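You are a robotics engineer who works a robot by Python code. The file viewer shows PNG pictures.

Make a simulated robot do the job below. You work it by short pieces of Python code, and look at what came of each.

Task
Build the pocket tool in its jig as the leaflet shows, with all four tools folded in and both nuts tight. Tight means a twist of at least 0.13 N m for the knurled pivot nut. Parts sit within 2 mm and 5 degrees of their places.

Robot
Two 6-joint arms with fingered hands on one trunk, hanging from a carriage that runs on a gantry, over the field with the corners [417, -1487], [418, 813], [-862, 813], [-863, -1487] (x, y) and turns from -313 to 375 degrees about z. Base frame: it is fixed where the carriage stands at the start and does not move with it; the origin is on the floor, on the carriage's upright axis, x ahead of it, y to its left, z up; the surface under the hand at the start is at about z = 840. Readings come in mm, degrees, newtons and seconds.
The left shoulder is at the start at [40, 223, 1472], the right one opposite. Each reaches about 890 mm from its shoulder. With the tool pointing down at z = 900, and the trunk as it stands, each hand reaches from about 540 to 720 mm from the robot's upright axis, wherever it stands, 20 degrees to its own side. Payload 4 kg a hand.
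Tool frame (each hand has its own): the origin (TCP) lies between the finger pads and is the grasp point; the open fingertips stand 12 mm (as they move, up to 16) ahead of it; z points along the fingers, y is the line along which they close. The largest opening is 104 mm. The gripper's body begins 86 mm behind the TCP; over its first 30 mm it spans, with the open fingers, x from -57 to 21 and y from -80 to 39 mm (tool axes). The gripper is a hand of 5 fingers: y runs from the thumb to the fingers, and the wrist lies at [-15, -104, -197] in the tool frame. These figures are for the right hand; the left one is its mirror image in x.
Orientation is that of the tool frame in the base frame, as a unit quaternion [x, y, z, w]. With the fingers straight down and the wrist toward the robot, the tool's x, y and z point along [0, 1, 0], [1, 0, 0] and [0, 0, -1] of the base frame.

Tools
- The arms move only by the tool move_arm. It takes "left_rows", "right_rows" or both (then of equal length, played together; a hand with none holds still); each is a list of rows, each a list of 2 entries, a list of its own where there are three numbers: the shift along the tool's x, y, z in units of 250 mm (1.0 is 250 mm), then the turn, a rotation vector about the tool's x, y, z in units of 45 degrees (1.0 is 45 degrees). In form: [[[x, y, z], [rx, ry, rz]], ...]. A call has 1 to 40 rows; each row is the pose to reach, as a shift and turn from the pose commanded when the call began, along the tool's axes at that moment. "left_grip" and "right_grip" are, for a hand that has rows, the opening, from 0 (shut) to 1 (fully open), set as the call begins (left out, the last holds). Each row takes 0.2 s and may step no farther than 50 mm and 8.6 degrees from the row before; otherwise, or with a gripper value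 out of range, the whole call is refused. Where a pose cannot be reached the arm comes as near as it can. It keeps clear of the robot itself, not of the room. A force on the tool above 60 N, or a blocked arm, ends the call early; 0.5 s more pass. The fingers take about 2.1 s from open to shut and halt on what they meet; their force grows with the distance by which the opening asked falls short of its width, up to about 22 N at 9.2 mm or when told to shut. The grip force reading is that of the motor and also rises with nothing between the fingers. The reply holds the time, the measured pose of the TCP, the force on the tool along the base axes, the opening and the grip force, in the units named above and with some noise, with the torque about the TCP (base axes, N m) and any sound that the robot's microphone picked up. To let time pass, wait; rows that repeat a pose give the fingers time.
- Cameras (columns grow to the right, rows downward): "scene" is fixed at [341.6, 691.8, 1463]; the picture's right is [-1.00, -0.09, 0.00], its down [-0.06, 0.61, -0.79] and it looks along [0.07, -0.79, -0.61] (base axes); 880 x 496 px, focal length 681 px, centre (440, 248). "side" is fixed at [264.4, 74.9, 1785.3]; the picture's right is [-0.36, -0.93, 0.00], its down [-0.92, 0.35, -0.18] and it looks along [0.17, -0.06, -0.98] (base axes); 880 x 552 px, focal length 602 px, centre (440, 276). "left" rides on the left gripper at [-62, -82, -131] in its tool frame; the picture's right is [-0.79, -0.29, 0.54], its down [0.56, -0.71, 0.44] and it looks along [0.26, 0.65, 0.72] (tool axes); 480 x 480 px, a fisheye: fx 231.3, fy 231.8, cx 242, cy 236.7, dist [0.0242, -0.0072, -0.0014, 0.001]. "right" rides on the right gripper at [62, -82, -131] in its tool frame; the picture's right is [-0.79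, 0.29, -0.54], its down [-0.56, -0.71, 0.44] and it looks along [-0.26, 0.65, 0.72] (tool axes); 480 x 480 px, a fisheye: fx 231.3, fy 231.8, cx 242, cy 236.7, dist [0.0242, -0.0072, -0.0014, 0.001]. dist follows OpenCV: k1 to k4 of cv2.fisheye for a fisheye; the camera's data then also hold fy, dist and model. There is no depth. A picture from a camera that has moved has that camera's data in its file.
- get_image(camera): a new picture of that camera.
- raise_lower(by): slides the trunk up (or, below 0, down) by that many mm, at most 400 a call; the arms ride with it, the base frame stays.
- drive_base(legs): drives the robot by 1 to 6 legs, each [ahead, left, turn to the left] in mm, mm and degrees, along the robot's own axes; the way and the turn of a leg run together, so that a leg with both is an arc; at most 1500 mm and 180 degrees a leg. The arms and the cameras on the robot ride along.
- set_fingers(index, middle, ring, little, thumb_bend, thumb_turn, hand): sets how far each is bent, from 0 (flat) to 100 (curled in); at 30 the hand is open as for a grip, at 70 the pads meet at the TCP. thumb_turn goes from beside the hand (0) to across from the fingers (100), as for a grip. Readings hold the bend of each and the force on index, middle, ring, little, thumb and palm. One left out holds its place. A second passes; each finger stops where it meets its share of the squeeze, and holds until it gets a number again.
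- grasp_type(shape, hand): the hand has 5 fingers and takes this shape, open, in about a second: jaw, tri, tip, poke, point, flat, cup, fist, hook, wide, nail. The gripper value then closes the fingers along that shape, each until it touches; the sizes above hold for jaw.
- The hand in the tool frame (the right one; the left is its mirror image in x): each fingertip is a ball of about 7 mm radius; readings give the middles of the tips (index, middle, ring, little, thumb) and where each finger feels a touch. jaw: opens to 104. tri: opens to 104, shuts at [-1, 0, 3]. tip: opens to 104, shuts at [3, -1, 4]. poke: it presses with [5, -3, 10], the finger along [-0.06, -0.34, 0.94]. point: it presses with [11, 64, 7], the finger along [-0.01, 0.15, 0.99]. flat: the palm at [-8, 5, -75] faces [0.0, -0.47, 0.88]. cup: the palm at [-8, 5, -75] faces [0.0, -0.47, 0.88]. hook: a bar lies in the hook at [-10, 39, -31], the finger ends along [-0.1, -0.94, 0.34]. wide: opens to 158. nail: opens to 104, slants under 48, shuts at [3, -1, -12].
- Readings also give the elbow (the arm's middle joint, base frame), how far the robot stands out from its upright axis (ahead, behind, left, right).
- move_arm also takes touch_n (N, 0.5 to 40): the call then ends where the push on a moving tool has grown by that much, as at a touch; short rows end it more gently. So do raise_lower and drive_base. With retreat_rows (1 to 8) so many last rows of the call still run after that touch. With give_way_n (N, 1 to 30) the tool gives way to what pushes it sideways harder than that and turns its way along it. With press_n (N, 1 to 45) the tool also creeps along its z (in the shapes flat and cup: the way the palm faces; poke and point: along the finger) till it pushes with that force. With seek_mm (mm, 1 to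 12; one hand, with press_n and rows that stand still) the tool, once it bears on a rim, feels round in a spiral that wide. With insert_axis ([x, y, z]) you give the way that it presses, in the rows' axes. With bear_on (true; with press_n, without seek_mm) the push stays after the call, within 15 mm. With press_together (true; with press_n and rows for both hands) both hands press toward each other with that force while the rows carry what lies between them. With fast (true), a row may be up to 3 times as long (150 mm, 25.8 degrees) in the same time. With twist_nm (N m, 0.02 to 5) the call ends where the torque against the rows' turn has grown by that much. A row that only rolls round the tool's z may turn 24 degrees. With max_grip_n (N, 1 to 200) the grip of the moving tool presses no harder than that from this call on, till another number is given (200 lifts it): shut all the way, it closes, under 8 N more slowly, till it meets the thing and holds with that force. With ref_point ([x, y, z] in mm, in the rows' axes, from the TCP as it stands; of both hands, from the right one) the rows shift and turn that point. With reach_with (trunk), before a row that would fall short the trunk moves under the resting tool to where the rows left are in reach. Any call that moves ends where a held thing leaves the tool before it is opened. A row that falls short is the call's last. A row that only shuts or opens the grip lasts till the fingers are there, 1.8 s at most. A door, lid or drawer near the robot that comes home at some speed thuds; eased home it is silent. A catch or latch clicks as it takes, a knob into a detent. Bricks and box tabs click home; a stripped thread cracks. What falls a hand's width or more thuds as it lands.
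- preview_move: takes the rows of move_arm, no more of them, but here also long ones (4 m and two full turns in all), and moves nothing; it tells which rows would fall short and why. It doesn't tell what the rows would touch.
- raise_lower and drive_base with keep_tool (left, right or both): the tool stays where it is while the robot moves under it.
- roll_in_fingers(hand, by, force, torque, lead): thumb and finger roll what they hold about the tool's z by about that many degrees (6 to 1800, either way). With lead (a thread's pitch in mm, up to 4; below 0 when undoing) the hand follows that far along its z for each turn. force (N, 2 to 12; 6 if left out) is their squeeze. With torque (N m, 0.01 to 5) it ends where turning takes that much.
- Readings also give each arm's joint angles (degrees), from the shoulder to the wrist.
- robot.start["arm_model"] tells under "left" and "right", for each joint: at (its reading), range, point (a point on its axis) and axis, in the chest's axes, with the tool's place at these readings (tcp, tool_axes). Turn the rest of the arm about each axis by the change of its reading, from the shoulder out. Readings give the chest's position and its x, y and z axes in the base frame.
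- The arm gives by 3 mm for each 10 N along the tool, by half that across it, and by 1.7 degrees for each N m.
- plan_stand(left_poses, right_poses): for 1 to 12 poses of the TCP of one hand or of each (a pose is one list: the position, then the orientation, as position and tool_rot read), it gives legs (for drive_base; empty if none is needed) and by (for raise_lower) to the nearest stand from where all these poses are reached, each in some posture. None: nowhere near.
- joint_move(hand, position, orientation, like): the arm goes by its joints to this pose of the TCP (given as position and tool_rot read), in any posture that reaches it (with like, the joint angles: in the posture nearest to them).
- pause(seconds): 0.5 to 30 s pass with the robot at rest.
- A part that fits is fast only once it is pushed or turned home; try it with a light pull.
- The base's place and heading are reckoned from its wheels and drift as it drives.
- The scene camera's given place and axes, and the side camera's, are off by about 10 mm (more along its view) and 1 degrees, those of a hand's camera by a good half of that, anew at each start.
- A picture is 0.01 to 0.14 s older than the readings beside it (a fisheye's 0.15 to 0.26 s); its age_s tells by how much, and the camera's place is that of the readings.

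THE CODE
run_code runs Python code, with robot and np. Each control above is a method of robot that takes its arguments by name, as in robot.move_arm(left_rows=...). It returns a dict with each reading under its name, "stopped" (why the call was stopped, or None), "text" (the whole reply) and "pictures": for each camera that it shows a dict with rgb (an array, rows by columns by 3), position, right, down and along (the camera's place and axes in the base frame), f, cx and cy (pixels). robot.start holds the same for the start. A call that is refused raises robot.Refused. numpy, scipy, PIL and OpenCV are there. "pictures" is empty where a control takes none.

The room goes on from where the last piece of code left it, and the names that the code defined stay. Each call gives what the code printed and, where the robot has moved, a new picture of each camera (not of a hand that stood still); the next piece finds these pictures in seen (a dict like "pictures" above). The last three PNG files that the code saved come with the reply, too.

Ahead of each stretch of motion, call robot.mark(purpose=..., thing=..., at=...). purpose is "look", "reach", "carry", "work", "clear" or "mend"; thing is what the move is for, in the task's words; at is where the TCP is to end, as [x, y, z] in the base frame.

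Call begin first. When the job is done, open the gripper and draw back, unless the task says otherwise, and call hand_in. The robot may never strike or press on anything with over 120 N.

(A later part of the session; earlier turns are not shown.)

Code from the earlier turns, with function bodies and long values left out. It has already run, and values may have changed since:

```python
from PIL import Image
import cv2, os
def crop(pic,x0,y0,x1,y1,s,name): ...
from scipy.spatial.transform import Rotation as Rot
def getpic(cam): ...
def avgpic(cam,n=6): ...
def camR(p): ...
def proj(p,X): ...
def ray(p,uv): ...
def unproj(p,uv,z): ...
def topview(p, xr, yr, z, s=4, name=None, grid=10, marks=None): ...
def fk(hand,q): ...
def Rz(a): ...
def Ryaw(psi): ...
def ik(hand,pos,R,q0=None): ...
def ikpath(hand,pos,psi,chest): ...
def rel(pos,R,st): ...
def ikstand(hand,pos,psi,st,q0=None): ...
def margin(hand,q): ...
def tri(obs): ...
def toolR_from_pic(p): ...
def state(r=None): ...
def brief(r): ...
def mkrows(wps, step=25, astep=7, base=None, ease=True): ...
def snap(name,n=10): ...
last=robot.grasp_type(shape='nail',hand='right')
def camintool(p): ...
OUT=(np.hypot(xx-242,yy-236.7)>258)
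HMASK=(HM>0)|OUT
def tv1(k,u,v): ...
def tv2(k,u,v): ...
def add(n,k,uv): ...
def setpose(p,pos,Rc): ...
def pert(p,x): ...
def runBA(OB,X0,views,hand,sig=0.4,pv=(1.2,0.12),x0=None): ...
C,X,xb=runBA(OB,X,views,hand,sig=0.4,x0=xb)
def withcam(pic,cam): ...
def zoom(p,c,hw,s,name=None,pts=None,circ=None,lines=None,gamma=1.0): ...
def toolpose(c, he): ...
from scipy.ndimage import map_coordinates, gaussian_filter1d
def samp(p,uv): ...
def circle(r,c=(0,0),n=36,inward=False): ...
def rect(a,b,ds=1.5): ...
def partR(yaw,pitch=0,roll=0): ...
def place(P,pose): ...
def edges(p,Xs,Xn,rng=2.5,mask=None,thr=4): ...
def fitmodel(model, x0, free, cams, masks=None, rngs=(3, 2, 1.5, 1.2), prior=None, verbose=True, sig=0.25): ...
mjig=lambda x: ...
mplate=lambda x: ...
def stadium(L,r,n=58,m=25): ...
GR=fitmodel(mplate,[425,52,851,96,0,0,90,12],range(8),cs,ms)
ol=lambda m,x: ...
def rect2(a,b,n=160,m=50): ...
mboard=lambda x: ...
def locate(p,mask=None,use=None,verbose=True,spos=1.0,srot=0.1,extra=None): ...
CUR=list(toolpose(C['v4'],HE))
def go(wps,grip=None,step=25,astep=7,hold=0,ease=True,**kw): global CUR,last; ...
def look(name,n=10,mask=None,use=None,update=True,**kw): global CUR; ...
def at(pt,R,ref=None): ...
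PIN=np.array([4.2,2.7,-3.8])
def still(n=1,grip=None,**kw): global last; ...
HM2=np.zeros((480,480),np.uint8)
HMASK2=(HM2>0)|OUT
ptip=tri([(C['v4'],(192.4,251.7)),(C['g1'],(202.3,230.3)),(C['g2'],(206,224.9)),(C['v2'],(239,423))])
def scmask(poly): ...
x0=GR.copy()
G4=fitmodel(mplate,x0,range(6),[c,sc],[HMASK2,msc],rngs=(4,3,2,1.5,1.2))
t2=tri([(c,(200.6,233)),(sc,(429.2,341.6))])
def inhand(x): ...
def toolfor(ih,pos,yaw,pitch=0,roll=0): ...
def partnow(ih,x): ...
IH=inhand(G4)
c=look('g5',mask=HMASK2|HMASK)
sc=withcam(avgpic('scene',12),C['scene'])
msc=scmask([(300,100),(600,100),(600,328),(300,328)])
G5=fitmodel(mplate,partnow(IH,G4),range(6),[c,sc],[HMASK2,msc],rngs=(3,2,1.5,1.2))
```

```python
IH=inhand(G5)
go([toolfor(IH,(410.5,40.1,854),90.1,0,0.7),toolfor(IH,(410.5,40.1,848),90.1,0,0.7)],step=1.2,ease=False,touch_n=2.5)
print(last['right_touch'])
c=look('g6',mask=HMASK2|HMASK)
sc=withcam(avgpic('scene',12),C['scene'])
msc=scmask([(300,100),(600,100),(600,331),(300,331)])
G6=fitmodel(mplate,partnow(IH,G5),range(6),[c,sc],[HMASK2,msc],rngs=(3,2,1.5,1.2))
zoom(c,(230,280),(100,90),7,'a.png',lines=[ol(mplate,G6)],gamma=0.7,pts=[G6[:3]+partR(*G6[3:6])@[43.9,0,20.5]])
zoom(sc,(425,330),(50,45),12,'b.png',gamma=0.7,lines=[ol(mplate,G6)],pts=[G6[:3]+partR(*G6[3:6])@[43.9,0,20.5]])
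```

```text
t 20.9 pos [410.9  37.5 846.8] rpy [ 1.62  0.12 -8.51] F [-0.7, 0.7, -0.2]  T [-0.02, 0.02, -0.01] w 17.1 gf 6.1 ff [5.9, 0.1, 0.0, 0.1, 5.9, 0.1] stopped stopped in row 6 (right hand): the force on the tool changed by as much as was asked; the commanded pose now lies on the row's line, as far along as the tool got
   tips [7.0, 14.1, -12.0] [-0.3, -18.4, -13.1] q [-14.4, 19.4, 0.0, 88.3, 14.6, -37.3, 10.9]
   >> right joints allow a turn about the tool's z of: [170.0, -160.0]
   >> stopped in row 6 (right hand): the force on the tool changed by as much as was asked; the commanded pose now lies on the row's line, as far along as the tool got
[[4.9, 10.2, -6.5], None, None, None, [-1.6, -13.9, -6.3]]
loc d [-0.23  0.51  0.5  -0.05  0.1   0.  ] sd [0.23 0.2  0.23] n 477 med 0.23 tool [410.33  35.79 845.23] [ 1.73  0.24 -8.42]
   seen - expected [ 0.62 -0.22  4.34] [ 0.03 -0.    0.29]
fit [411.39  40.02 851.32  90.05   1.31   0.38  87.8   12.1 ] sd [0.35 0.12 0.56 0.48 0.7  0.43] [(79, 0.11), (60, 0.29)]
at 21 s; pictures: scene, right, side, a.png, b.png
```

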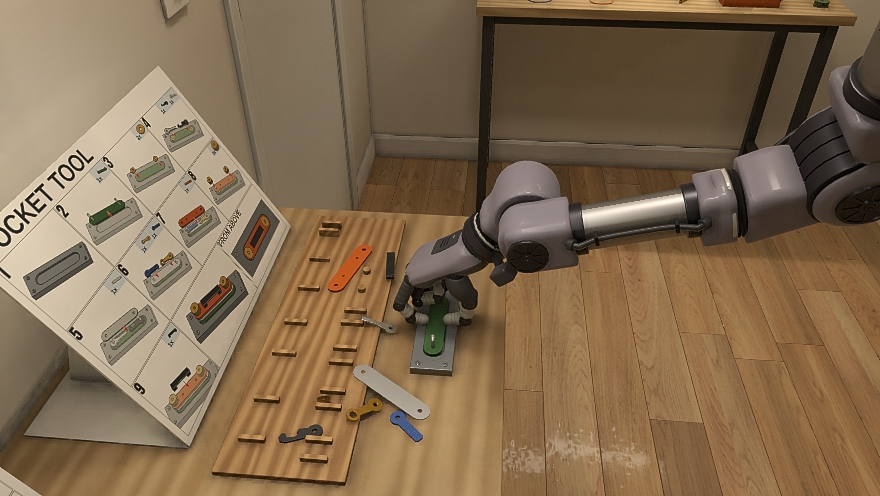

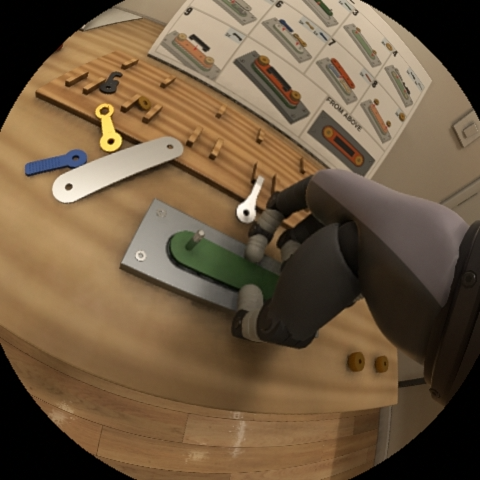

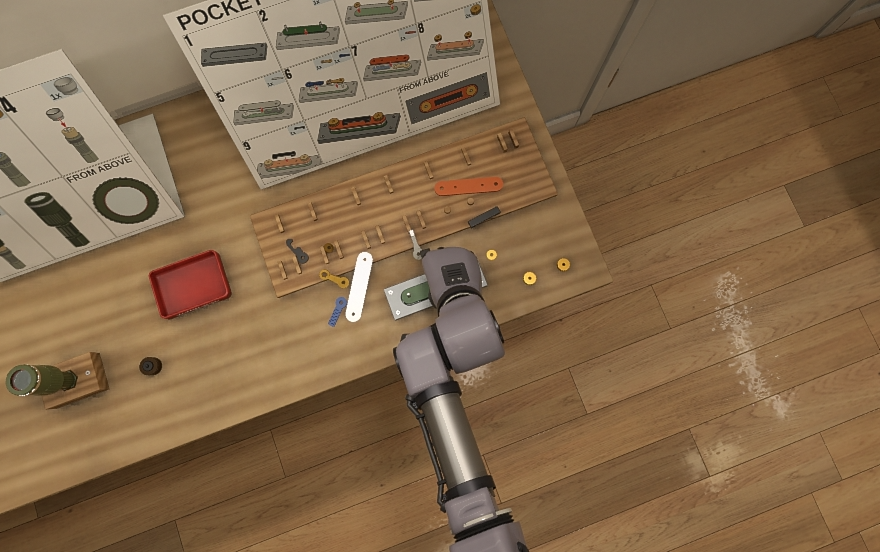

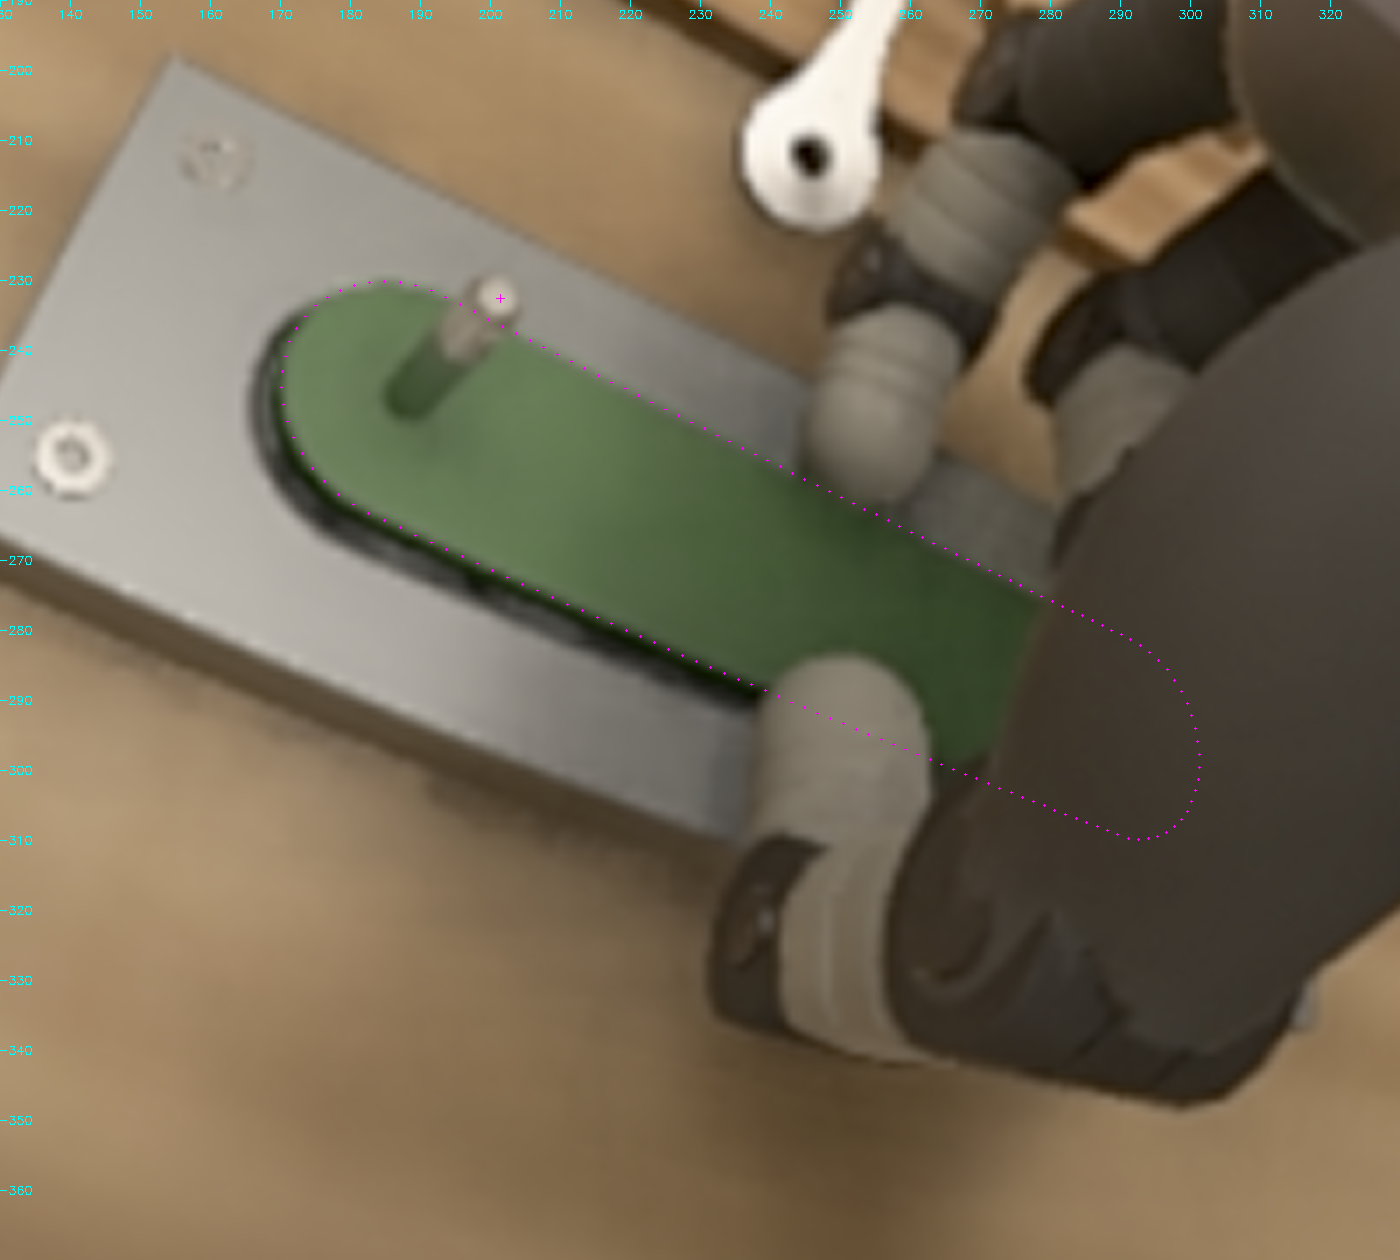

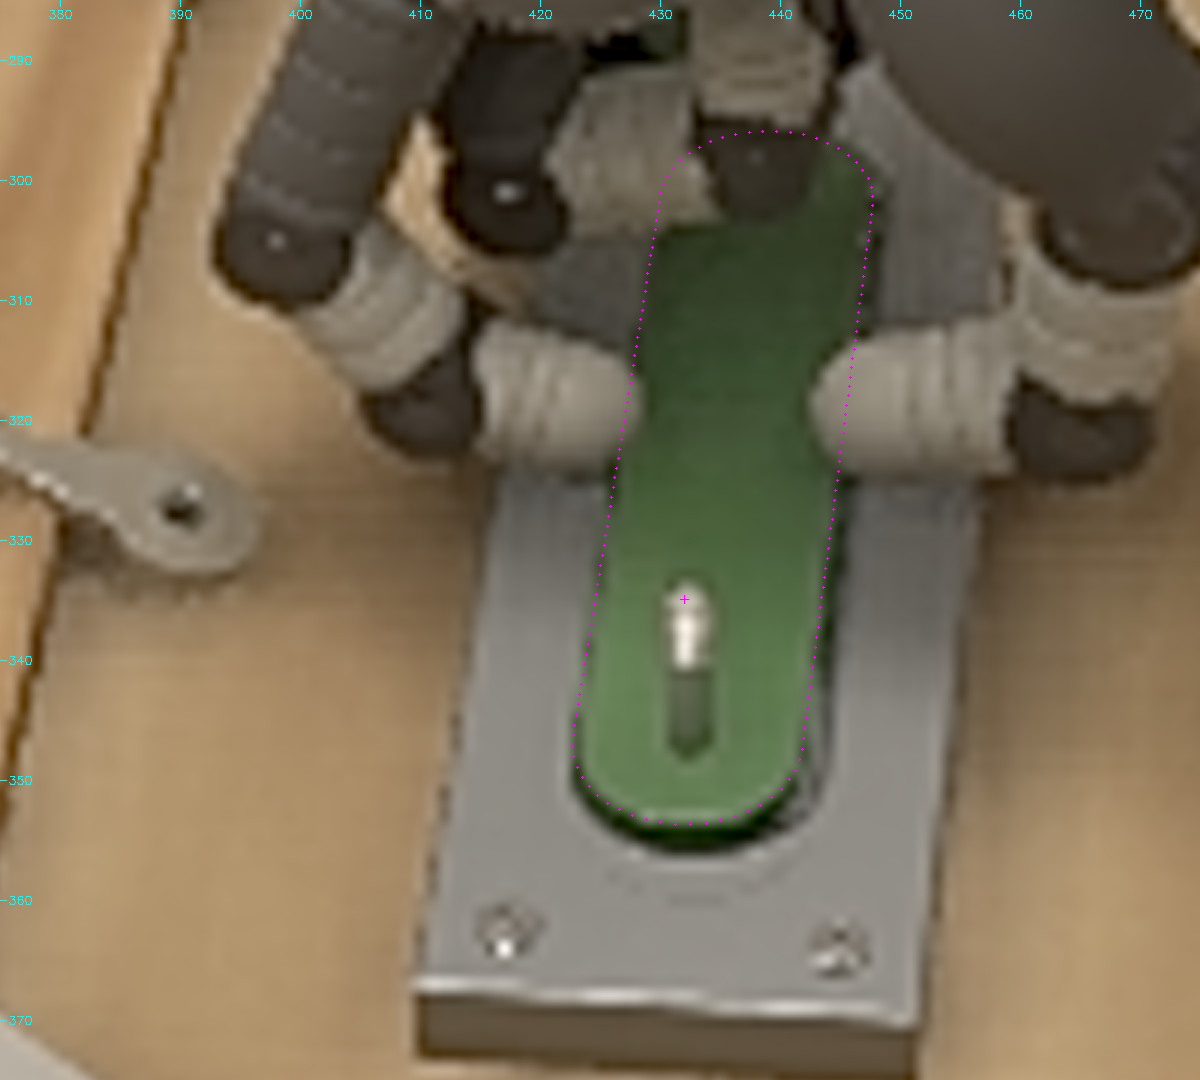

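```python
go([(CUR[0]+[-0.9,0,0],CUR[1])],hold=1)
robot.mark(purpose='clear',thing='green bottom scale',at=[409,36,875])
still(1,grip=0.26)
c=look('g7',mask=HMASK2|HMASK)
sc=withcam(avgpic('scene',12),C['scene'])
x0=G6.copy(); x0[:6]=[410.4,40,850,90,0,0]
G7=fitmodel(mplate,x0,range(6),[c,sc],[HMASK2|HMASK,msc],rngs=(3,2,1.5,1.2))
zoom(c,(230,280),(100,90),7,'a.png',lines=[ol(mplate,G7)],gamma=0.7,pts=[G7[:3]+partR(*G7[3:6])@[43.9,0,20.5]])
zoom(sc,(425,330),(50,45),12,'b.png',gamma=0.7,lines=[ol(mplate,G7)],pts=[G7[:3]+partR(*G7[3:6])@[43.9,0,20.5]])
```

```text
t 21.3 pos [409.3  36.8 845.7] rpy [ 1.62  0.12 -8.51] F [-0.1, 0.2, 0.5]  T [0.03, -0.01, 0.04] w 17.0 gf 5.8 ff [5.9, 0.0, 0.0, 0.1, 5.1, 0.1] stopped None
   tips [7.0, 14.1, -12.0] [1.5, -19.2, -13.7] q [-14.6, 19.4, 0.0, 88.5, 14.3, -37.3, 11.1]
   >> right joints allow a turn about the tool's z of: [170.0, -160.0]
t 22.6 pos [409.2  36.7 845.7] rpy [ 1.62  0.12 -8.51] F [-0.5, 0.0, 0.3] [0.06, -0.13, 0.45] T [0.01, -0.04, 0.05] w 27.8 gf 0.0 ff [0.1, 0.0, 0.0, 0.0, 0.1, 0.1] stopped None
   tips [8.1, 19.3, -12.1] [0.2, -21.8, -13.0] q [-14.6, 19.4, 0.0, 88.5, 14.4, -37.3, 11.1]
   >> right joints allow a turn about the tool's z of: [170.0, -160.0]
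   touch None
loc d [-0.34  0.42  0.58 -0.03  0.11 -0.03] sd [0.23 0.21 0.24] n 472 med 0.23 tool [409.14  36.48 845.72] [ 1.59  0.29 -8.44]
   seen - expected [-0.29  0.68  0.49] [-0.13  0.07 -0.02]
fit [409.28  40.74 852.81  88.7   -2.06  -1.62  87.8   12.1 ] sd [0.42 0.12 0.7  0.55 0.85 0.46] [(75, 0.12), (61, 0.29)]
at 23 s; pictures: scene, right, side, a.png, b.png
```

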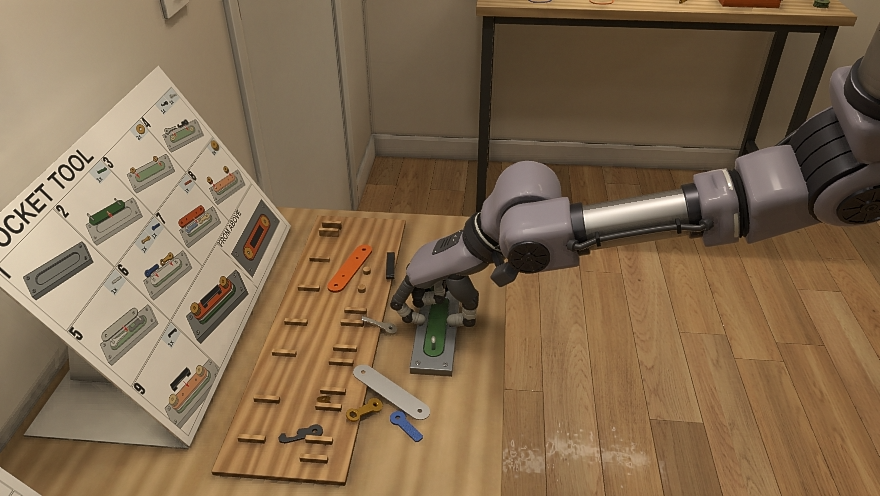

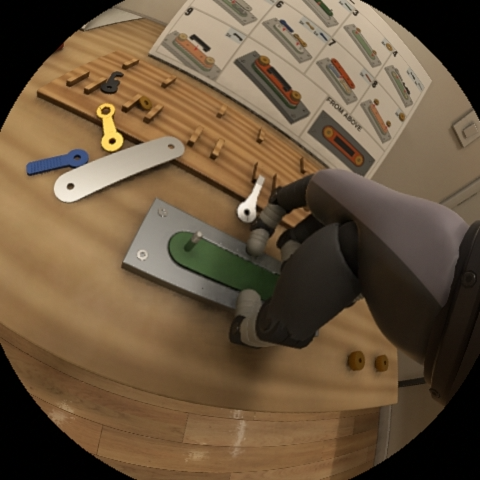

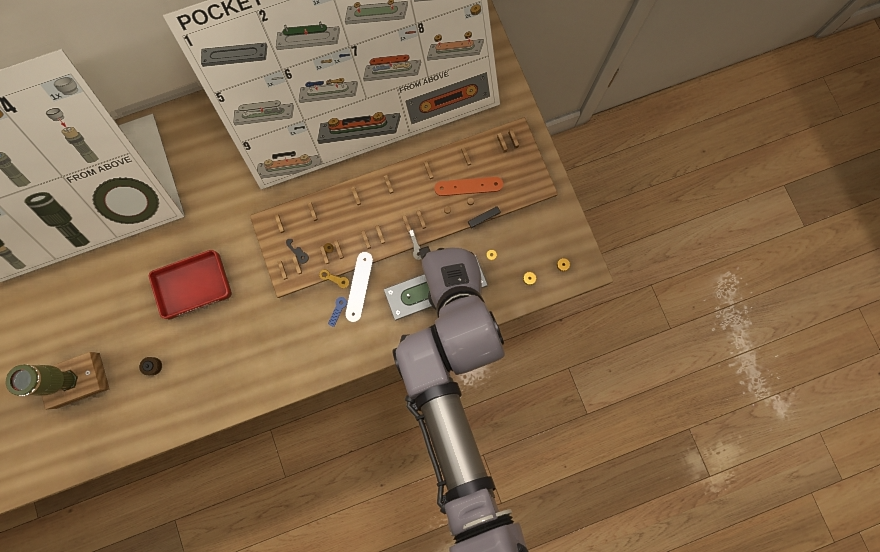

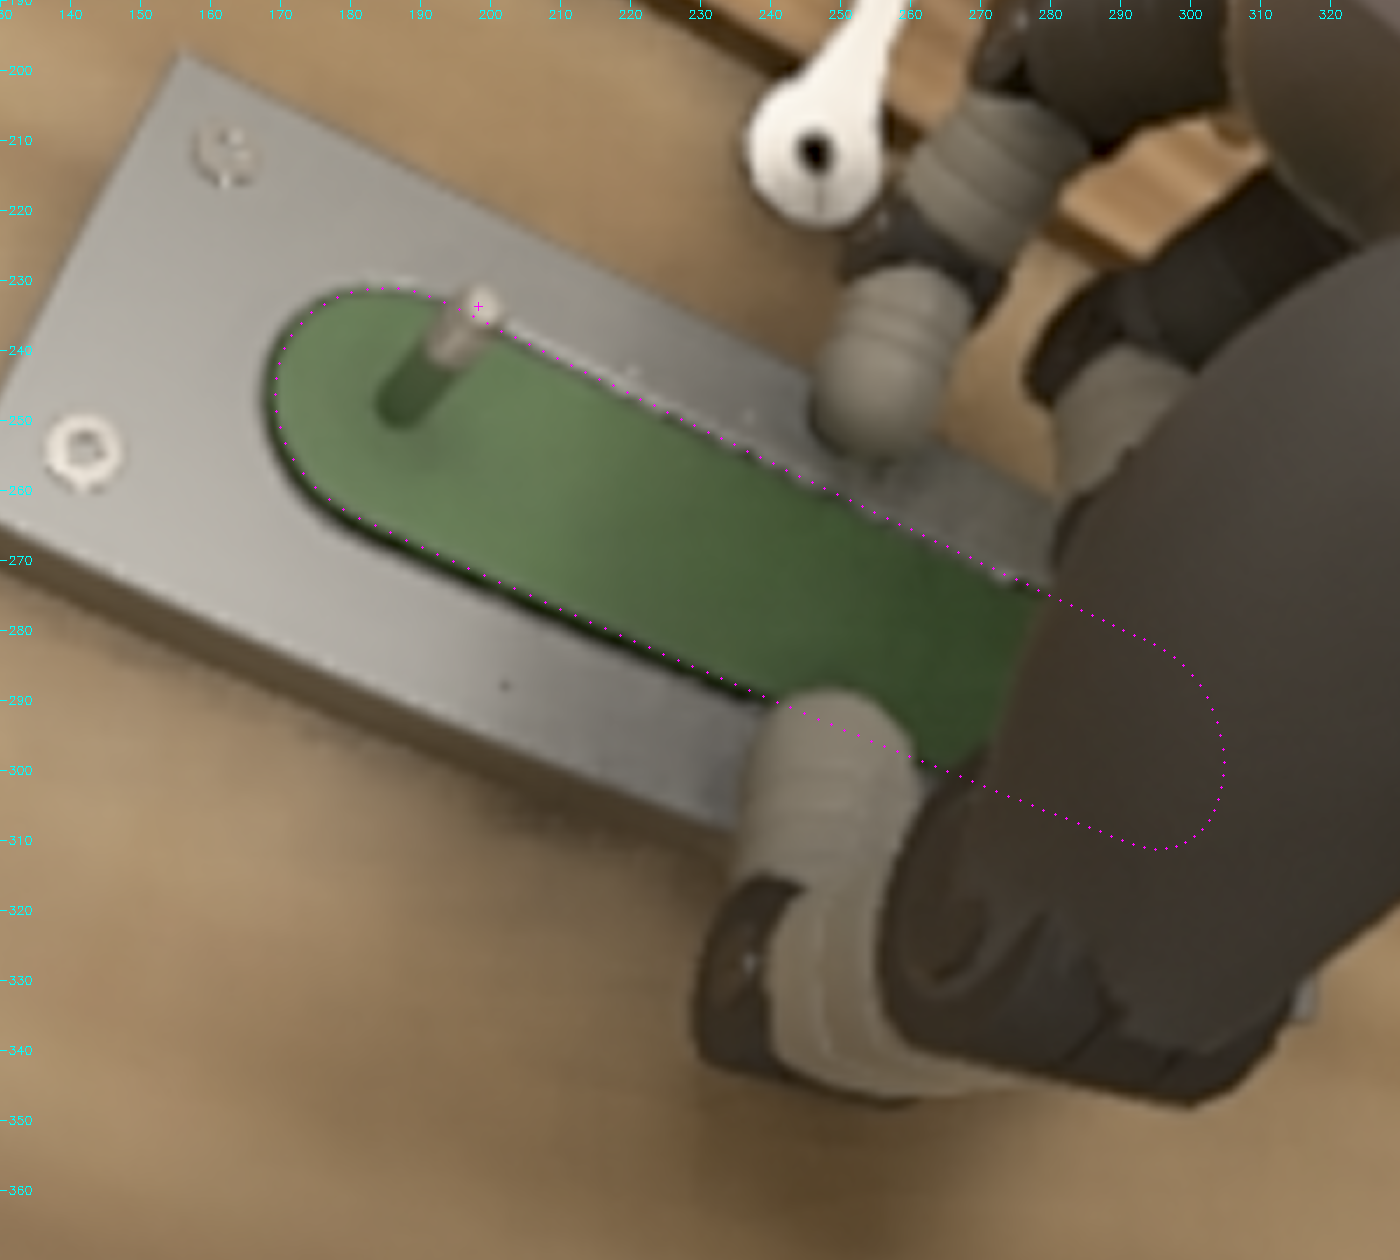

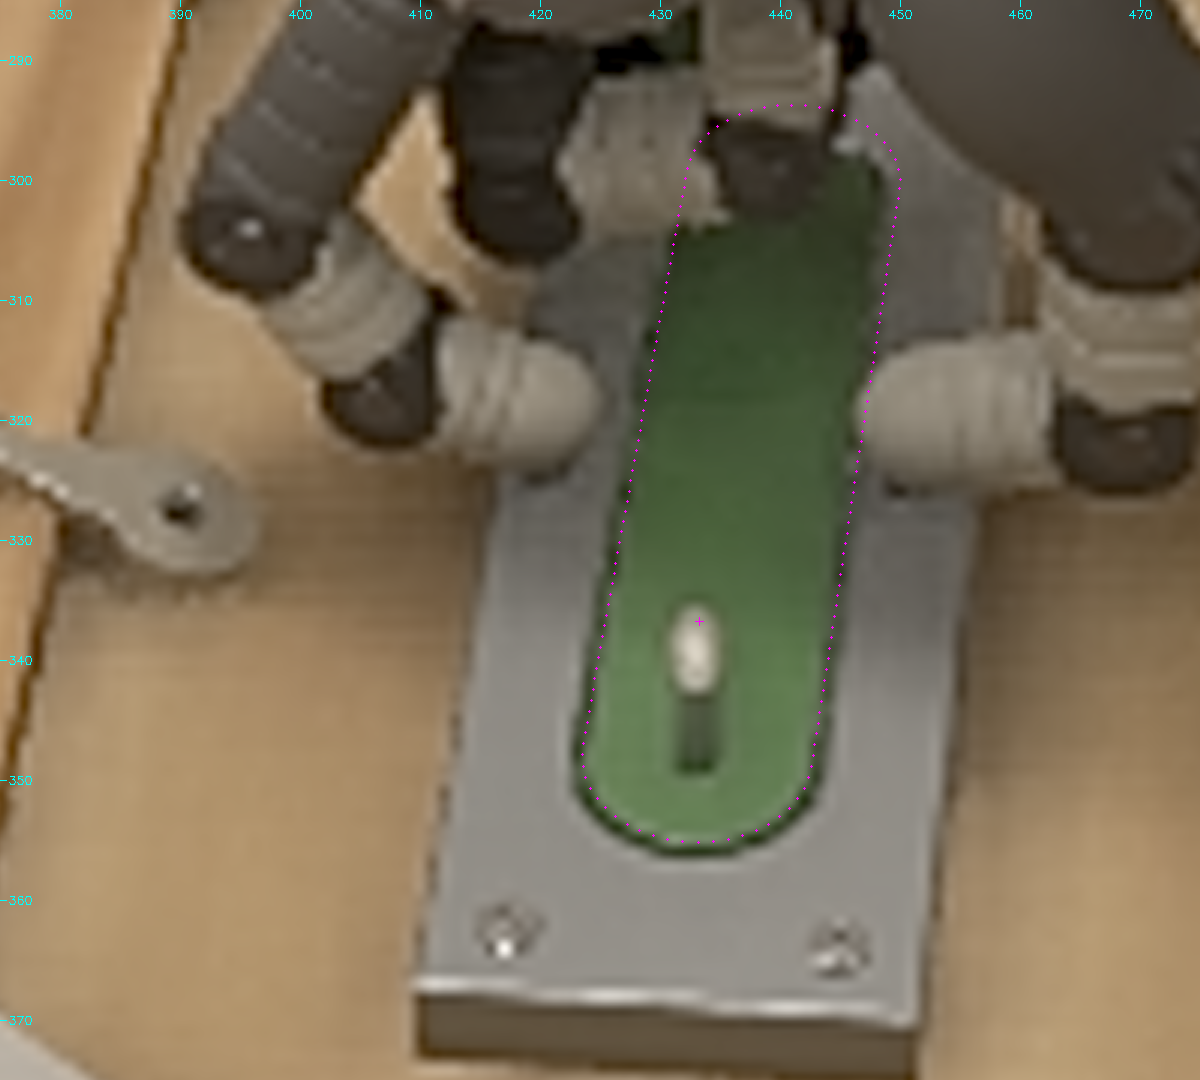

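```python
PIN=np.array([4.0,0.6,-3.8])
Rw=Ryaw(-9)
tg=at((430.2,-63.1,878),Rw)
robot.mark(purpose='reach',thing='washer',at=at((430.2,-63.1,838),Rw)[0].round(0).tolist())
go([(CUR[0]+[0,0,22],CUR[1]),(CUR[0]+[3,-14,33],Rw),tg],step=20,hold=1)
c=look('w1',mask=HMASK2|HMASK)
sc=withcam(avgpic('scene',12),C['scene']); sd=withcam(avgpic('side',12),C['side'])
msc=scmask([(300,100),(600,100),(600,290),(300,290)])
x0[:6]=[410.4,40,850,90,0,0]
G8=fitmodel(mplate,x0,range(6),[c,sc],[HMASK2|HMASK,msc],rngs=(2,1.5,1.2))
pt=[G8[:3]+partR(*G8[3:6])@[s*43.9,0,20.5] for s in(1,-1)]
zoom(c,(170,250),(100,100),7,'a.png',lines=[ol(mplate,G8)],gamma=0.7,pts=pt)
zoom(sc,(435,320),(50,55),10,'b.png',gamma=0.7,lines=[ol(mplate,G8)],pts=pt)
```

```text
t 24.6 pos [428.9 -67.3 874.3] rpy [ 0.36 -0.46 -9.25] F [0.3, 0.1, 0.1]  T [0.01, 0.03, -0.03] w 27.8 gf 0.1 ff [0.0, 0.1, 0.1, 0.0, 0.1, 0.0] stopped None
   tips [7.8, 19.8, -11.8] [-0.3, -21.8, -13.0] q [-10.9, 32.8, 0.0, 82.2, 29.9, -35.4, 6.8]
   >> right joints allow a turn about the tool's z of: [150.0, -80.0]
loc d [-2.05  1.15 -0.43 -0.08  0.22 -0.08] sd [0.18 0.25 0.18] n 611 med 0.23 tool [428.45 -65.47 871.58] [ 0.5  -0.24 -9.16]
   seen - expected [-0.54  1.49 -2.62] [ 0.45 -0.31 -0.15]
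fit [410.12  40.88 850.34  89.97   0.37   4.14  87.8   12.1 ] sd [0.05 0.1  0.14 0.08 0.17 0.31] [(159, 0.08), (162, 0.2)]
at 25 s; pictures: scene, right, side, a.png, b.png
```

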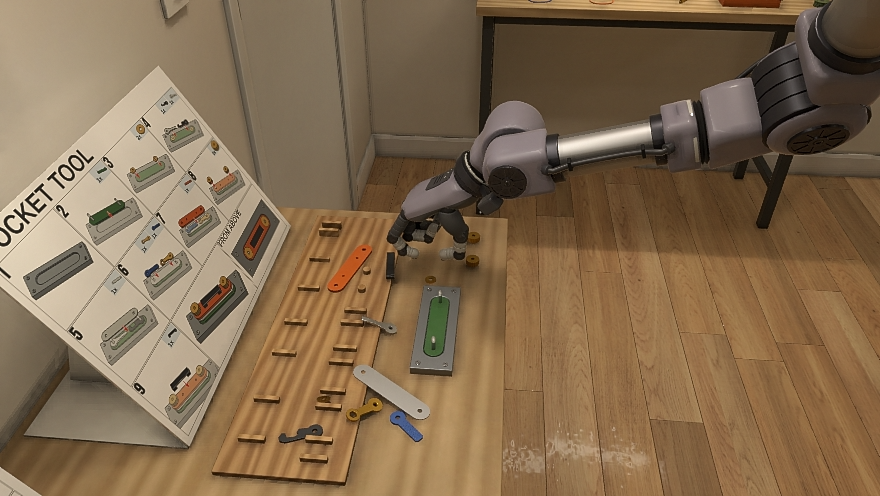

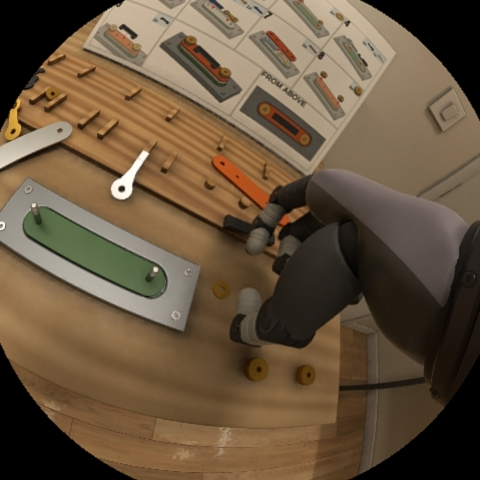

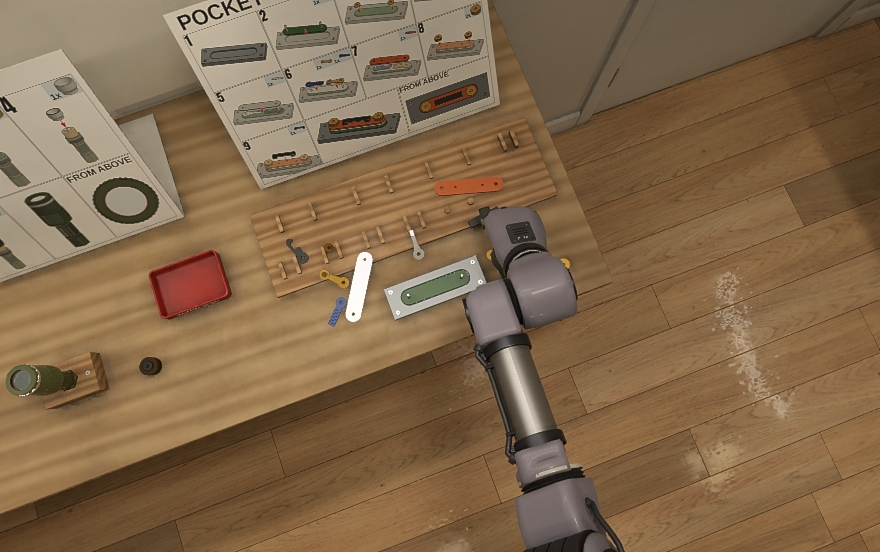

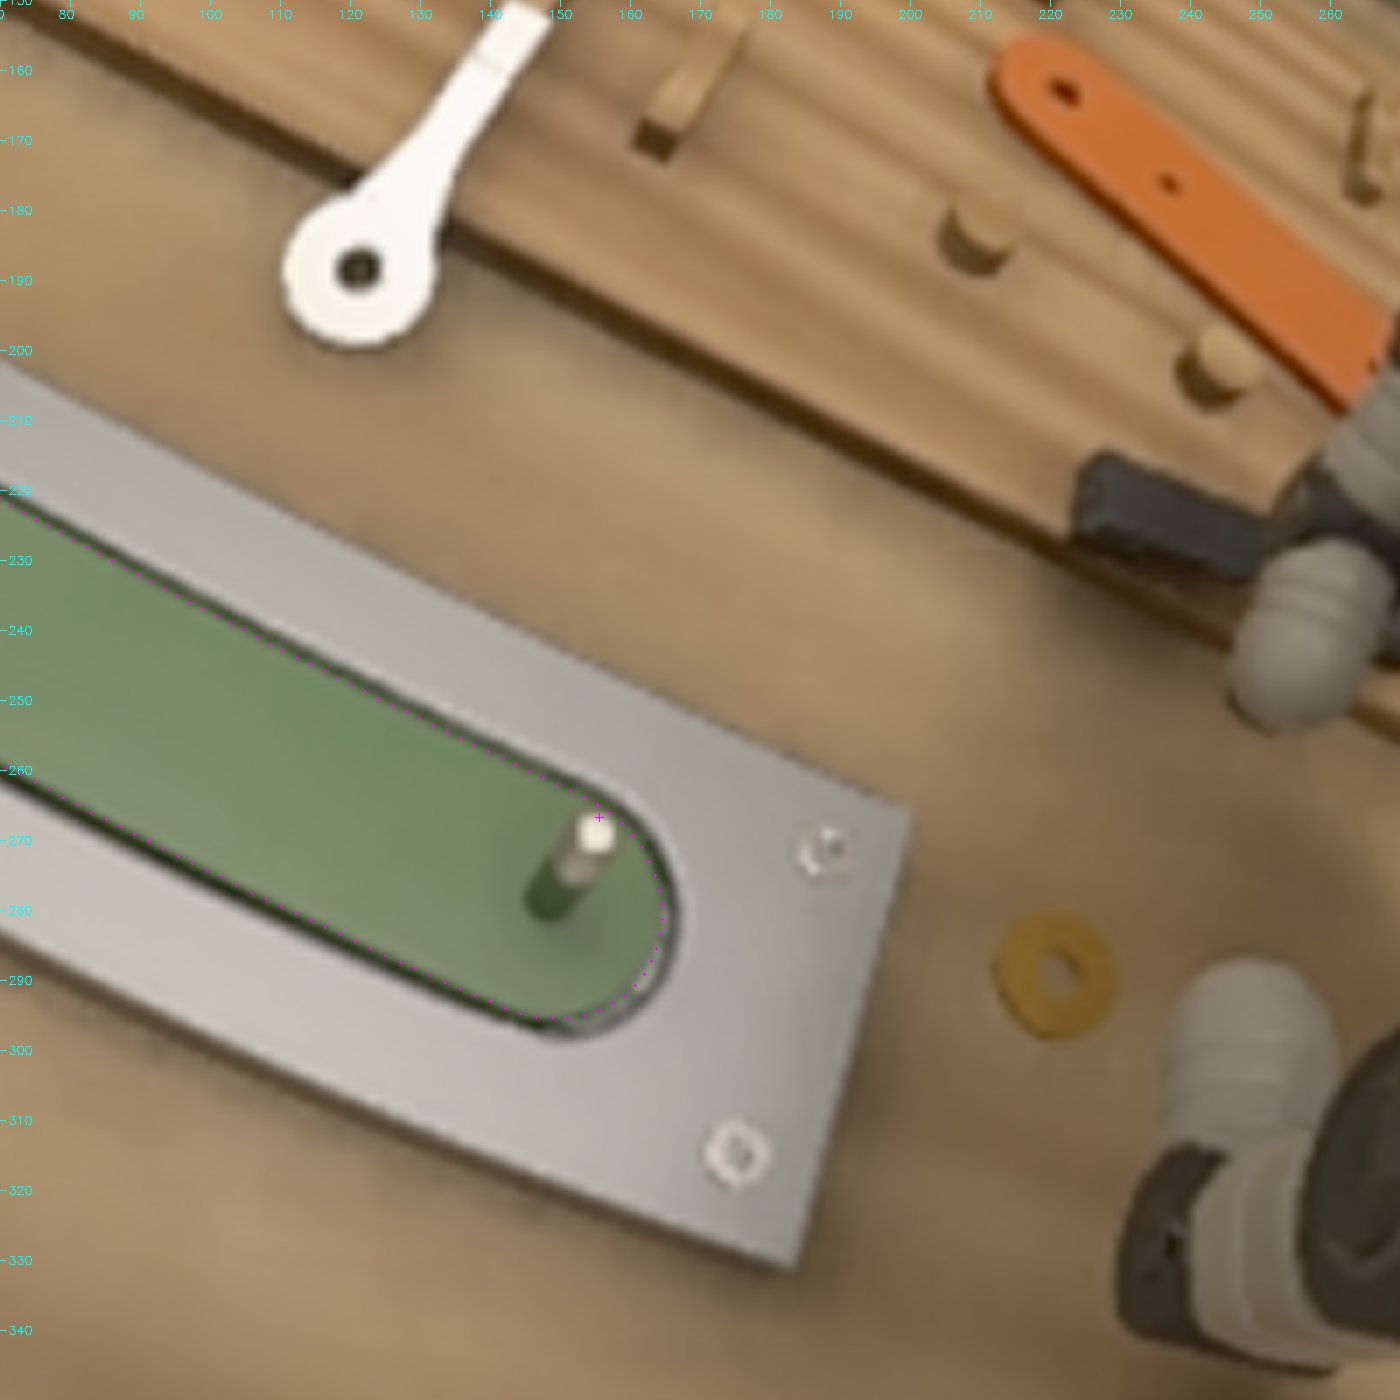

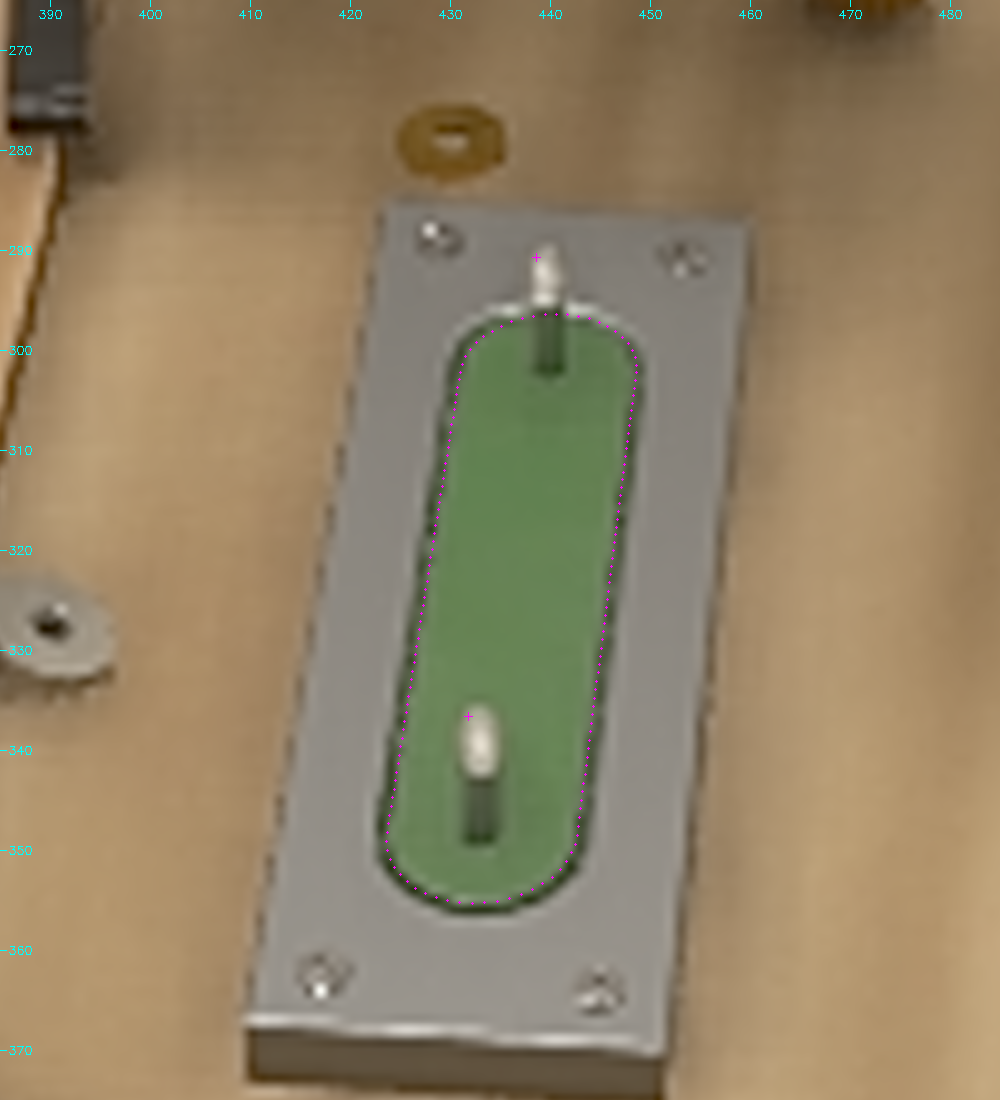

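```python
def bright(p,uv,r=3.2):
    src=(p['f32'] if p.get('f32') is not None else p['rgb']).astype(float).mean(2); uv=np.array(uv,float)
    g=np.mgrid[-r:r+.01:0.25,-r:r+.01:0.25].reshape(2,-1).T; g=g[np.hypot(*g.T)<=r]
    for i in range(5):
        I=map_coordinates(src,[uv[1]+g[:,1],uv[0]+g[:,0]],order=3); w=np.clip(I-(I.max()*0.6+np.percentile(I,20)*0.4),0,None); uv=uv+(w[:,None]*g).sum(0)/w.sum()
    return uv
uL=bright(c,proj(c,[410,84.8,870.7])); uR=bright(c,(155,269)); uL7=bright(C['g7'],(199,233.7)); print(uL,uR,uL7)
zoom(c,(50,220),(40,40),12,'a.png',gamma=0.7,pts=[[410,84.8,870.7]])
zoom(sd,(435,288),(50,35),14,'b.png',gamma=1,pts=[[410,84.8,870.7],[410,-3,870.7]])
print(tri([(c,uL),(C['g7'],uL7)]),tri([(c,uL),(C['g7'],uL7),(sc,(432.8,336.8))]),tri([(c,uR),(sc,(439.5,290.8))]))
for z in (870,870.5,871): print(unproj(c,uL,z),unproj(C['g7'],uL7,z),unproj(c,uR,z))
def mwash(x):
    a=circle(x[6],n=48); b=circle(x[7],n=16,inward=True); return np.r_[a[0],b[0]],np.r_[a[1],b[1]]
mdisc=lambda x:circle(x[6],n=48)
WA=fitmodel(mwash,[430.2,-63.1,839.5,0,0,0,8,2.7],[0,1,2,6,7],[c,C['v3'],C['v4'],C['g1'],C['side'],sc],rngs=(2,1.5,1.2))
WB=fitmodel(mdisc,[531.5,179,850,90,25,0,8],[0,1,2,4,5],[C['v1'],C['v2'],C['v3'],C['v4'],C['g1'],C['side'],C['l0']],rngs=(2,1.5,1.2))
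ims=[zoom(C[k],proj(C[k],WB[:3]),(18,18),11,lines=[ol(mdisc,WB)],gamma=0.6) for k in ['v1','v2','v3','v4','g1','g7']]
Image.fromarray(np.vstack([np.hstack(ims[:3]),np.hstack(ims[3:])])).save('c.png')
```

```text
[ 33.39 204.84] [155.14 269.14] [199.05 233.77]
[410.23  84.77 871.05] [410.31  84.78 870.93] [410.33  -3.59 869.96]
[410.55  85.3  870.  ] [411.1   84.56 870.  ] [410.23  -3.51 870.  ]
[410.34  85.01 870.5 ] [410.75  84.67 870.5 ] [410.02  -3.46 870.5 ]
[410.13  84.73 871.  ] [410.4   84.78 871.  ] [409.81  -3.41 871.  ]
fit [429.82 -63.   839.19   0.     0.     0.     8.24   2.14] sd [0.07 0.11 0.13 0.04 0.07] [(64, 0.41), (64, 0.14), (64, 0.22), (64, 0.24), (64, 0.11), (64, 0.13)]
fit [530.18 178.04 852.27  90.    24.07   2.68   8.  ] sd [0.09 0.06 0.12 0.76 0.61] [(48, 0.48), (48, 0.3), (48, 0.19), (47, 0.16), (47, 0.25), (48, 0.12), (48, 0.16)]
at 25 s; pictures: a.png, b.png, c.png
```

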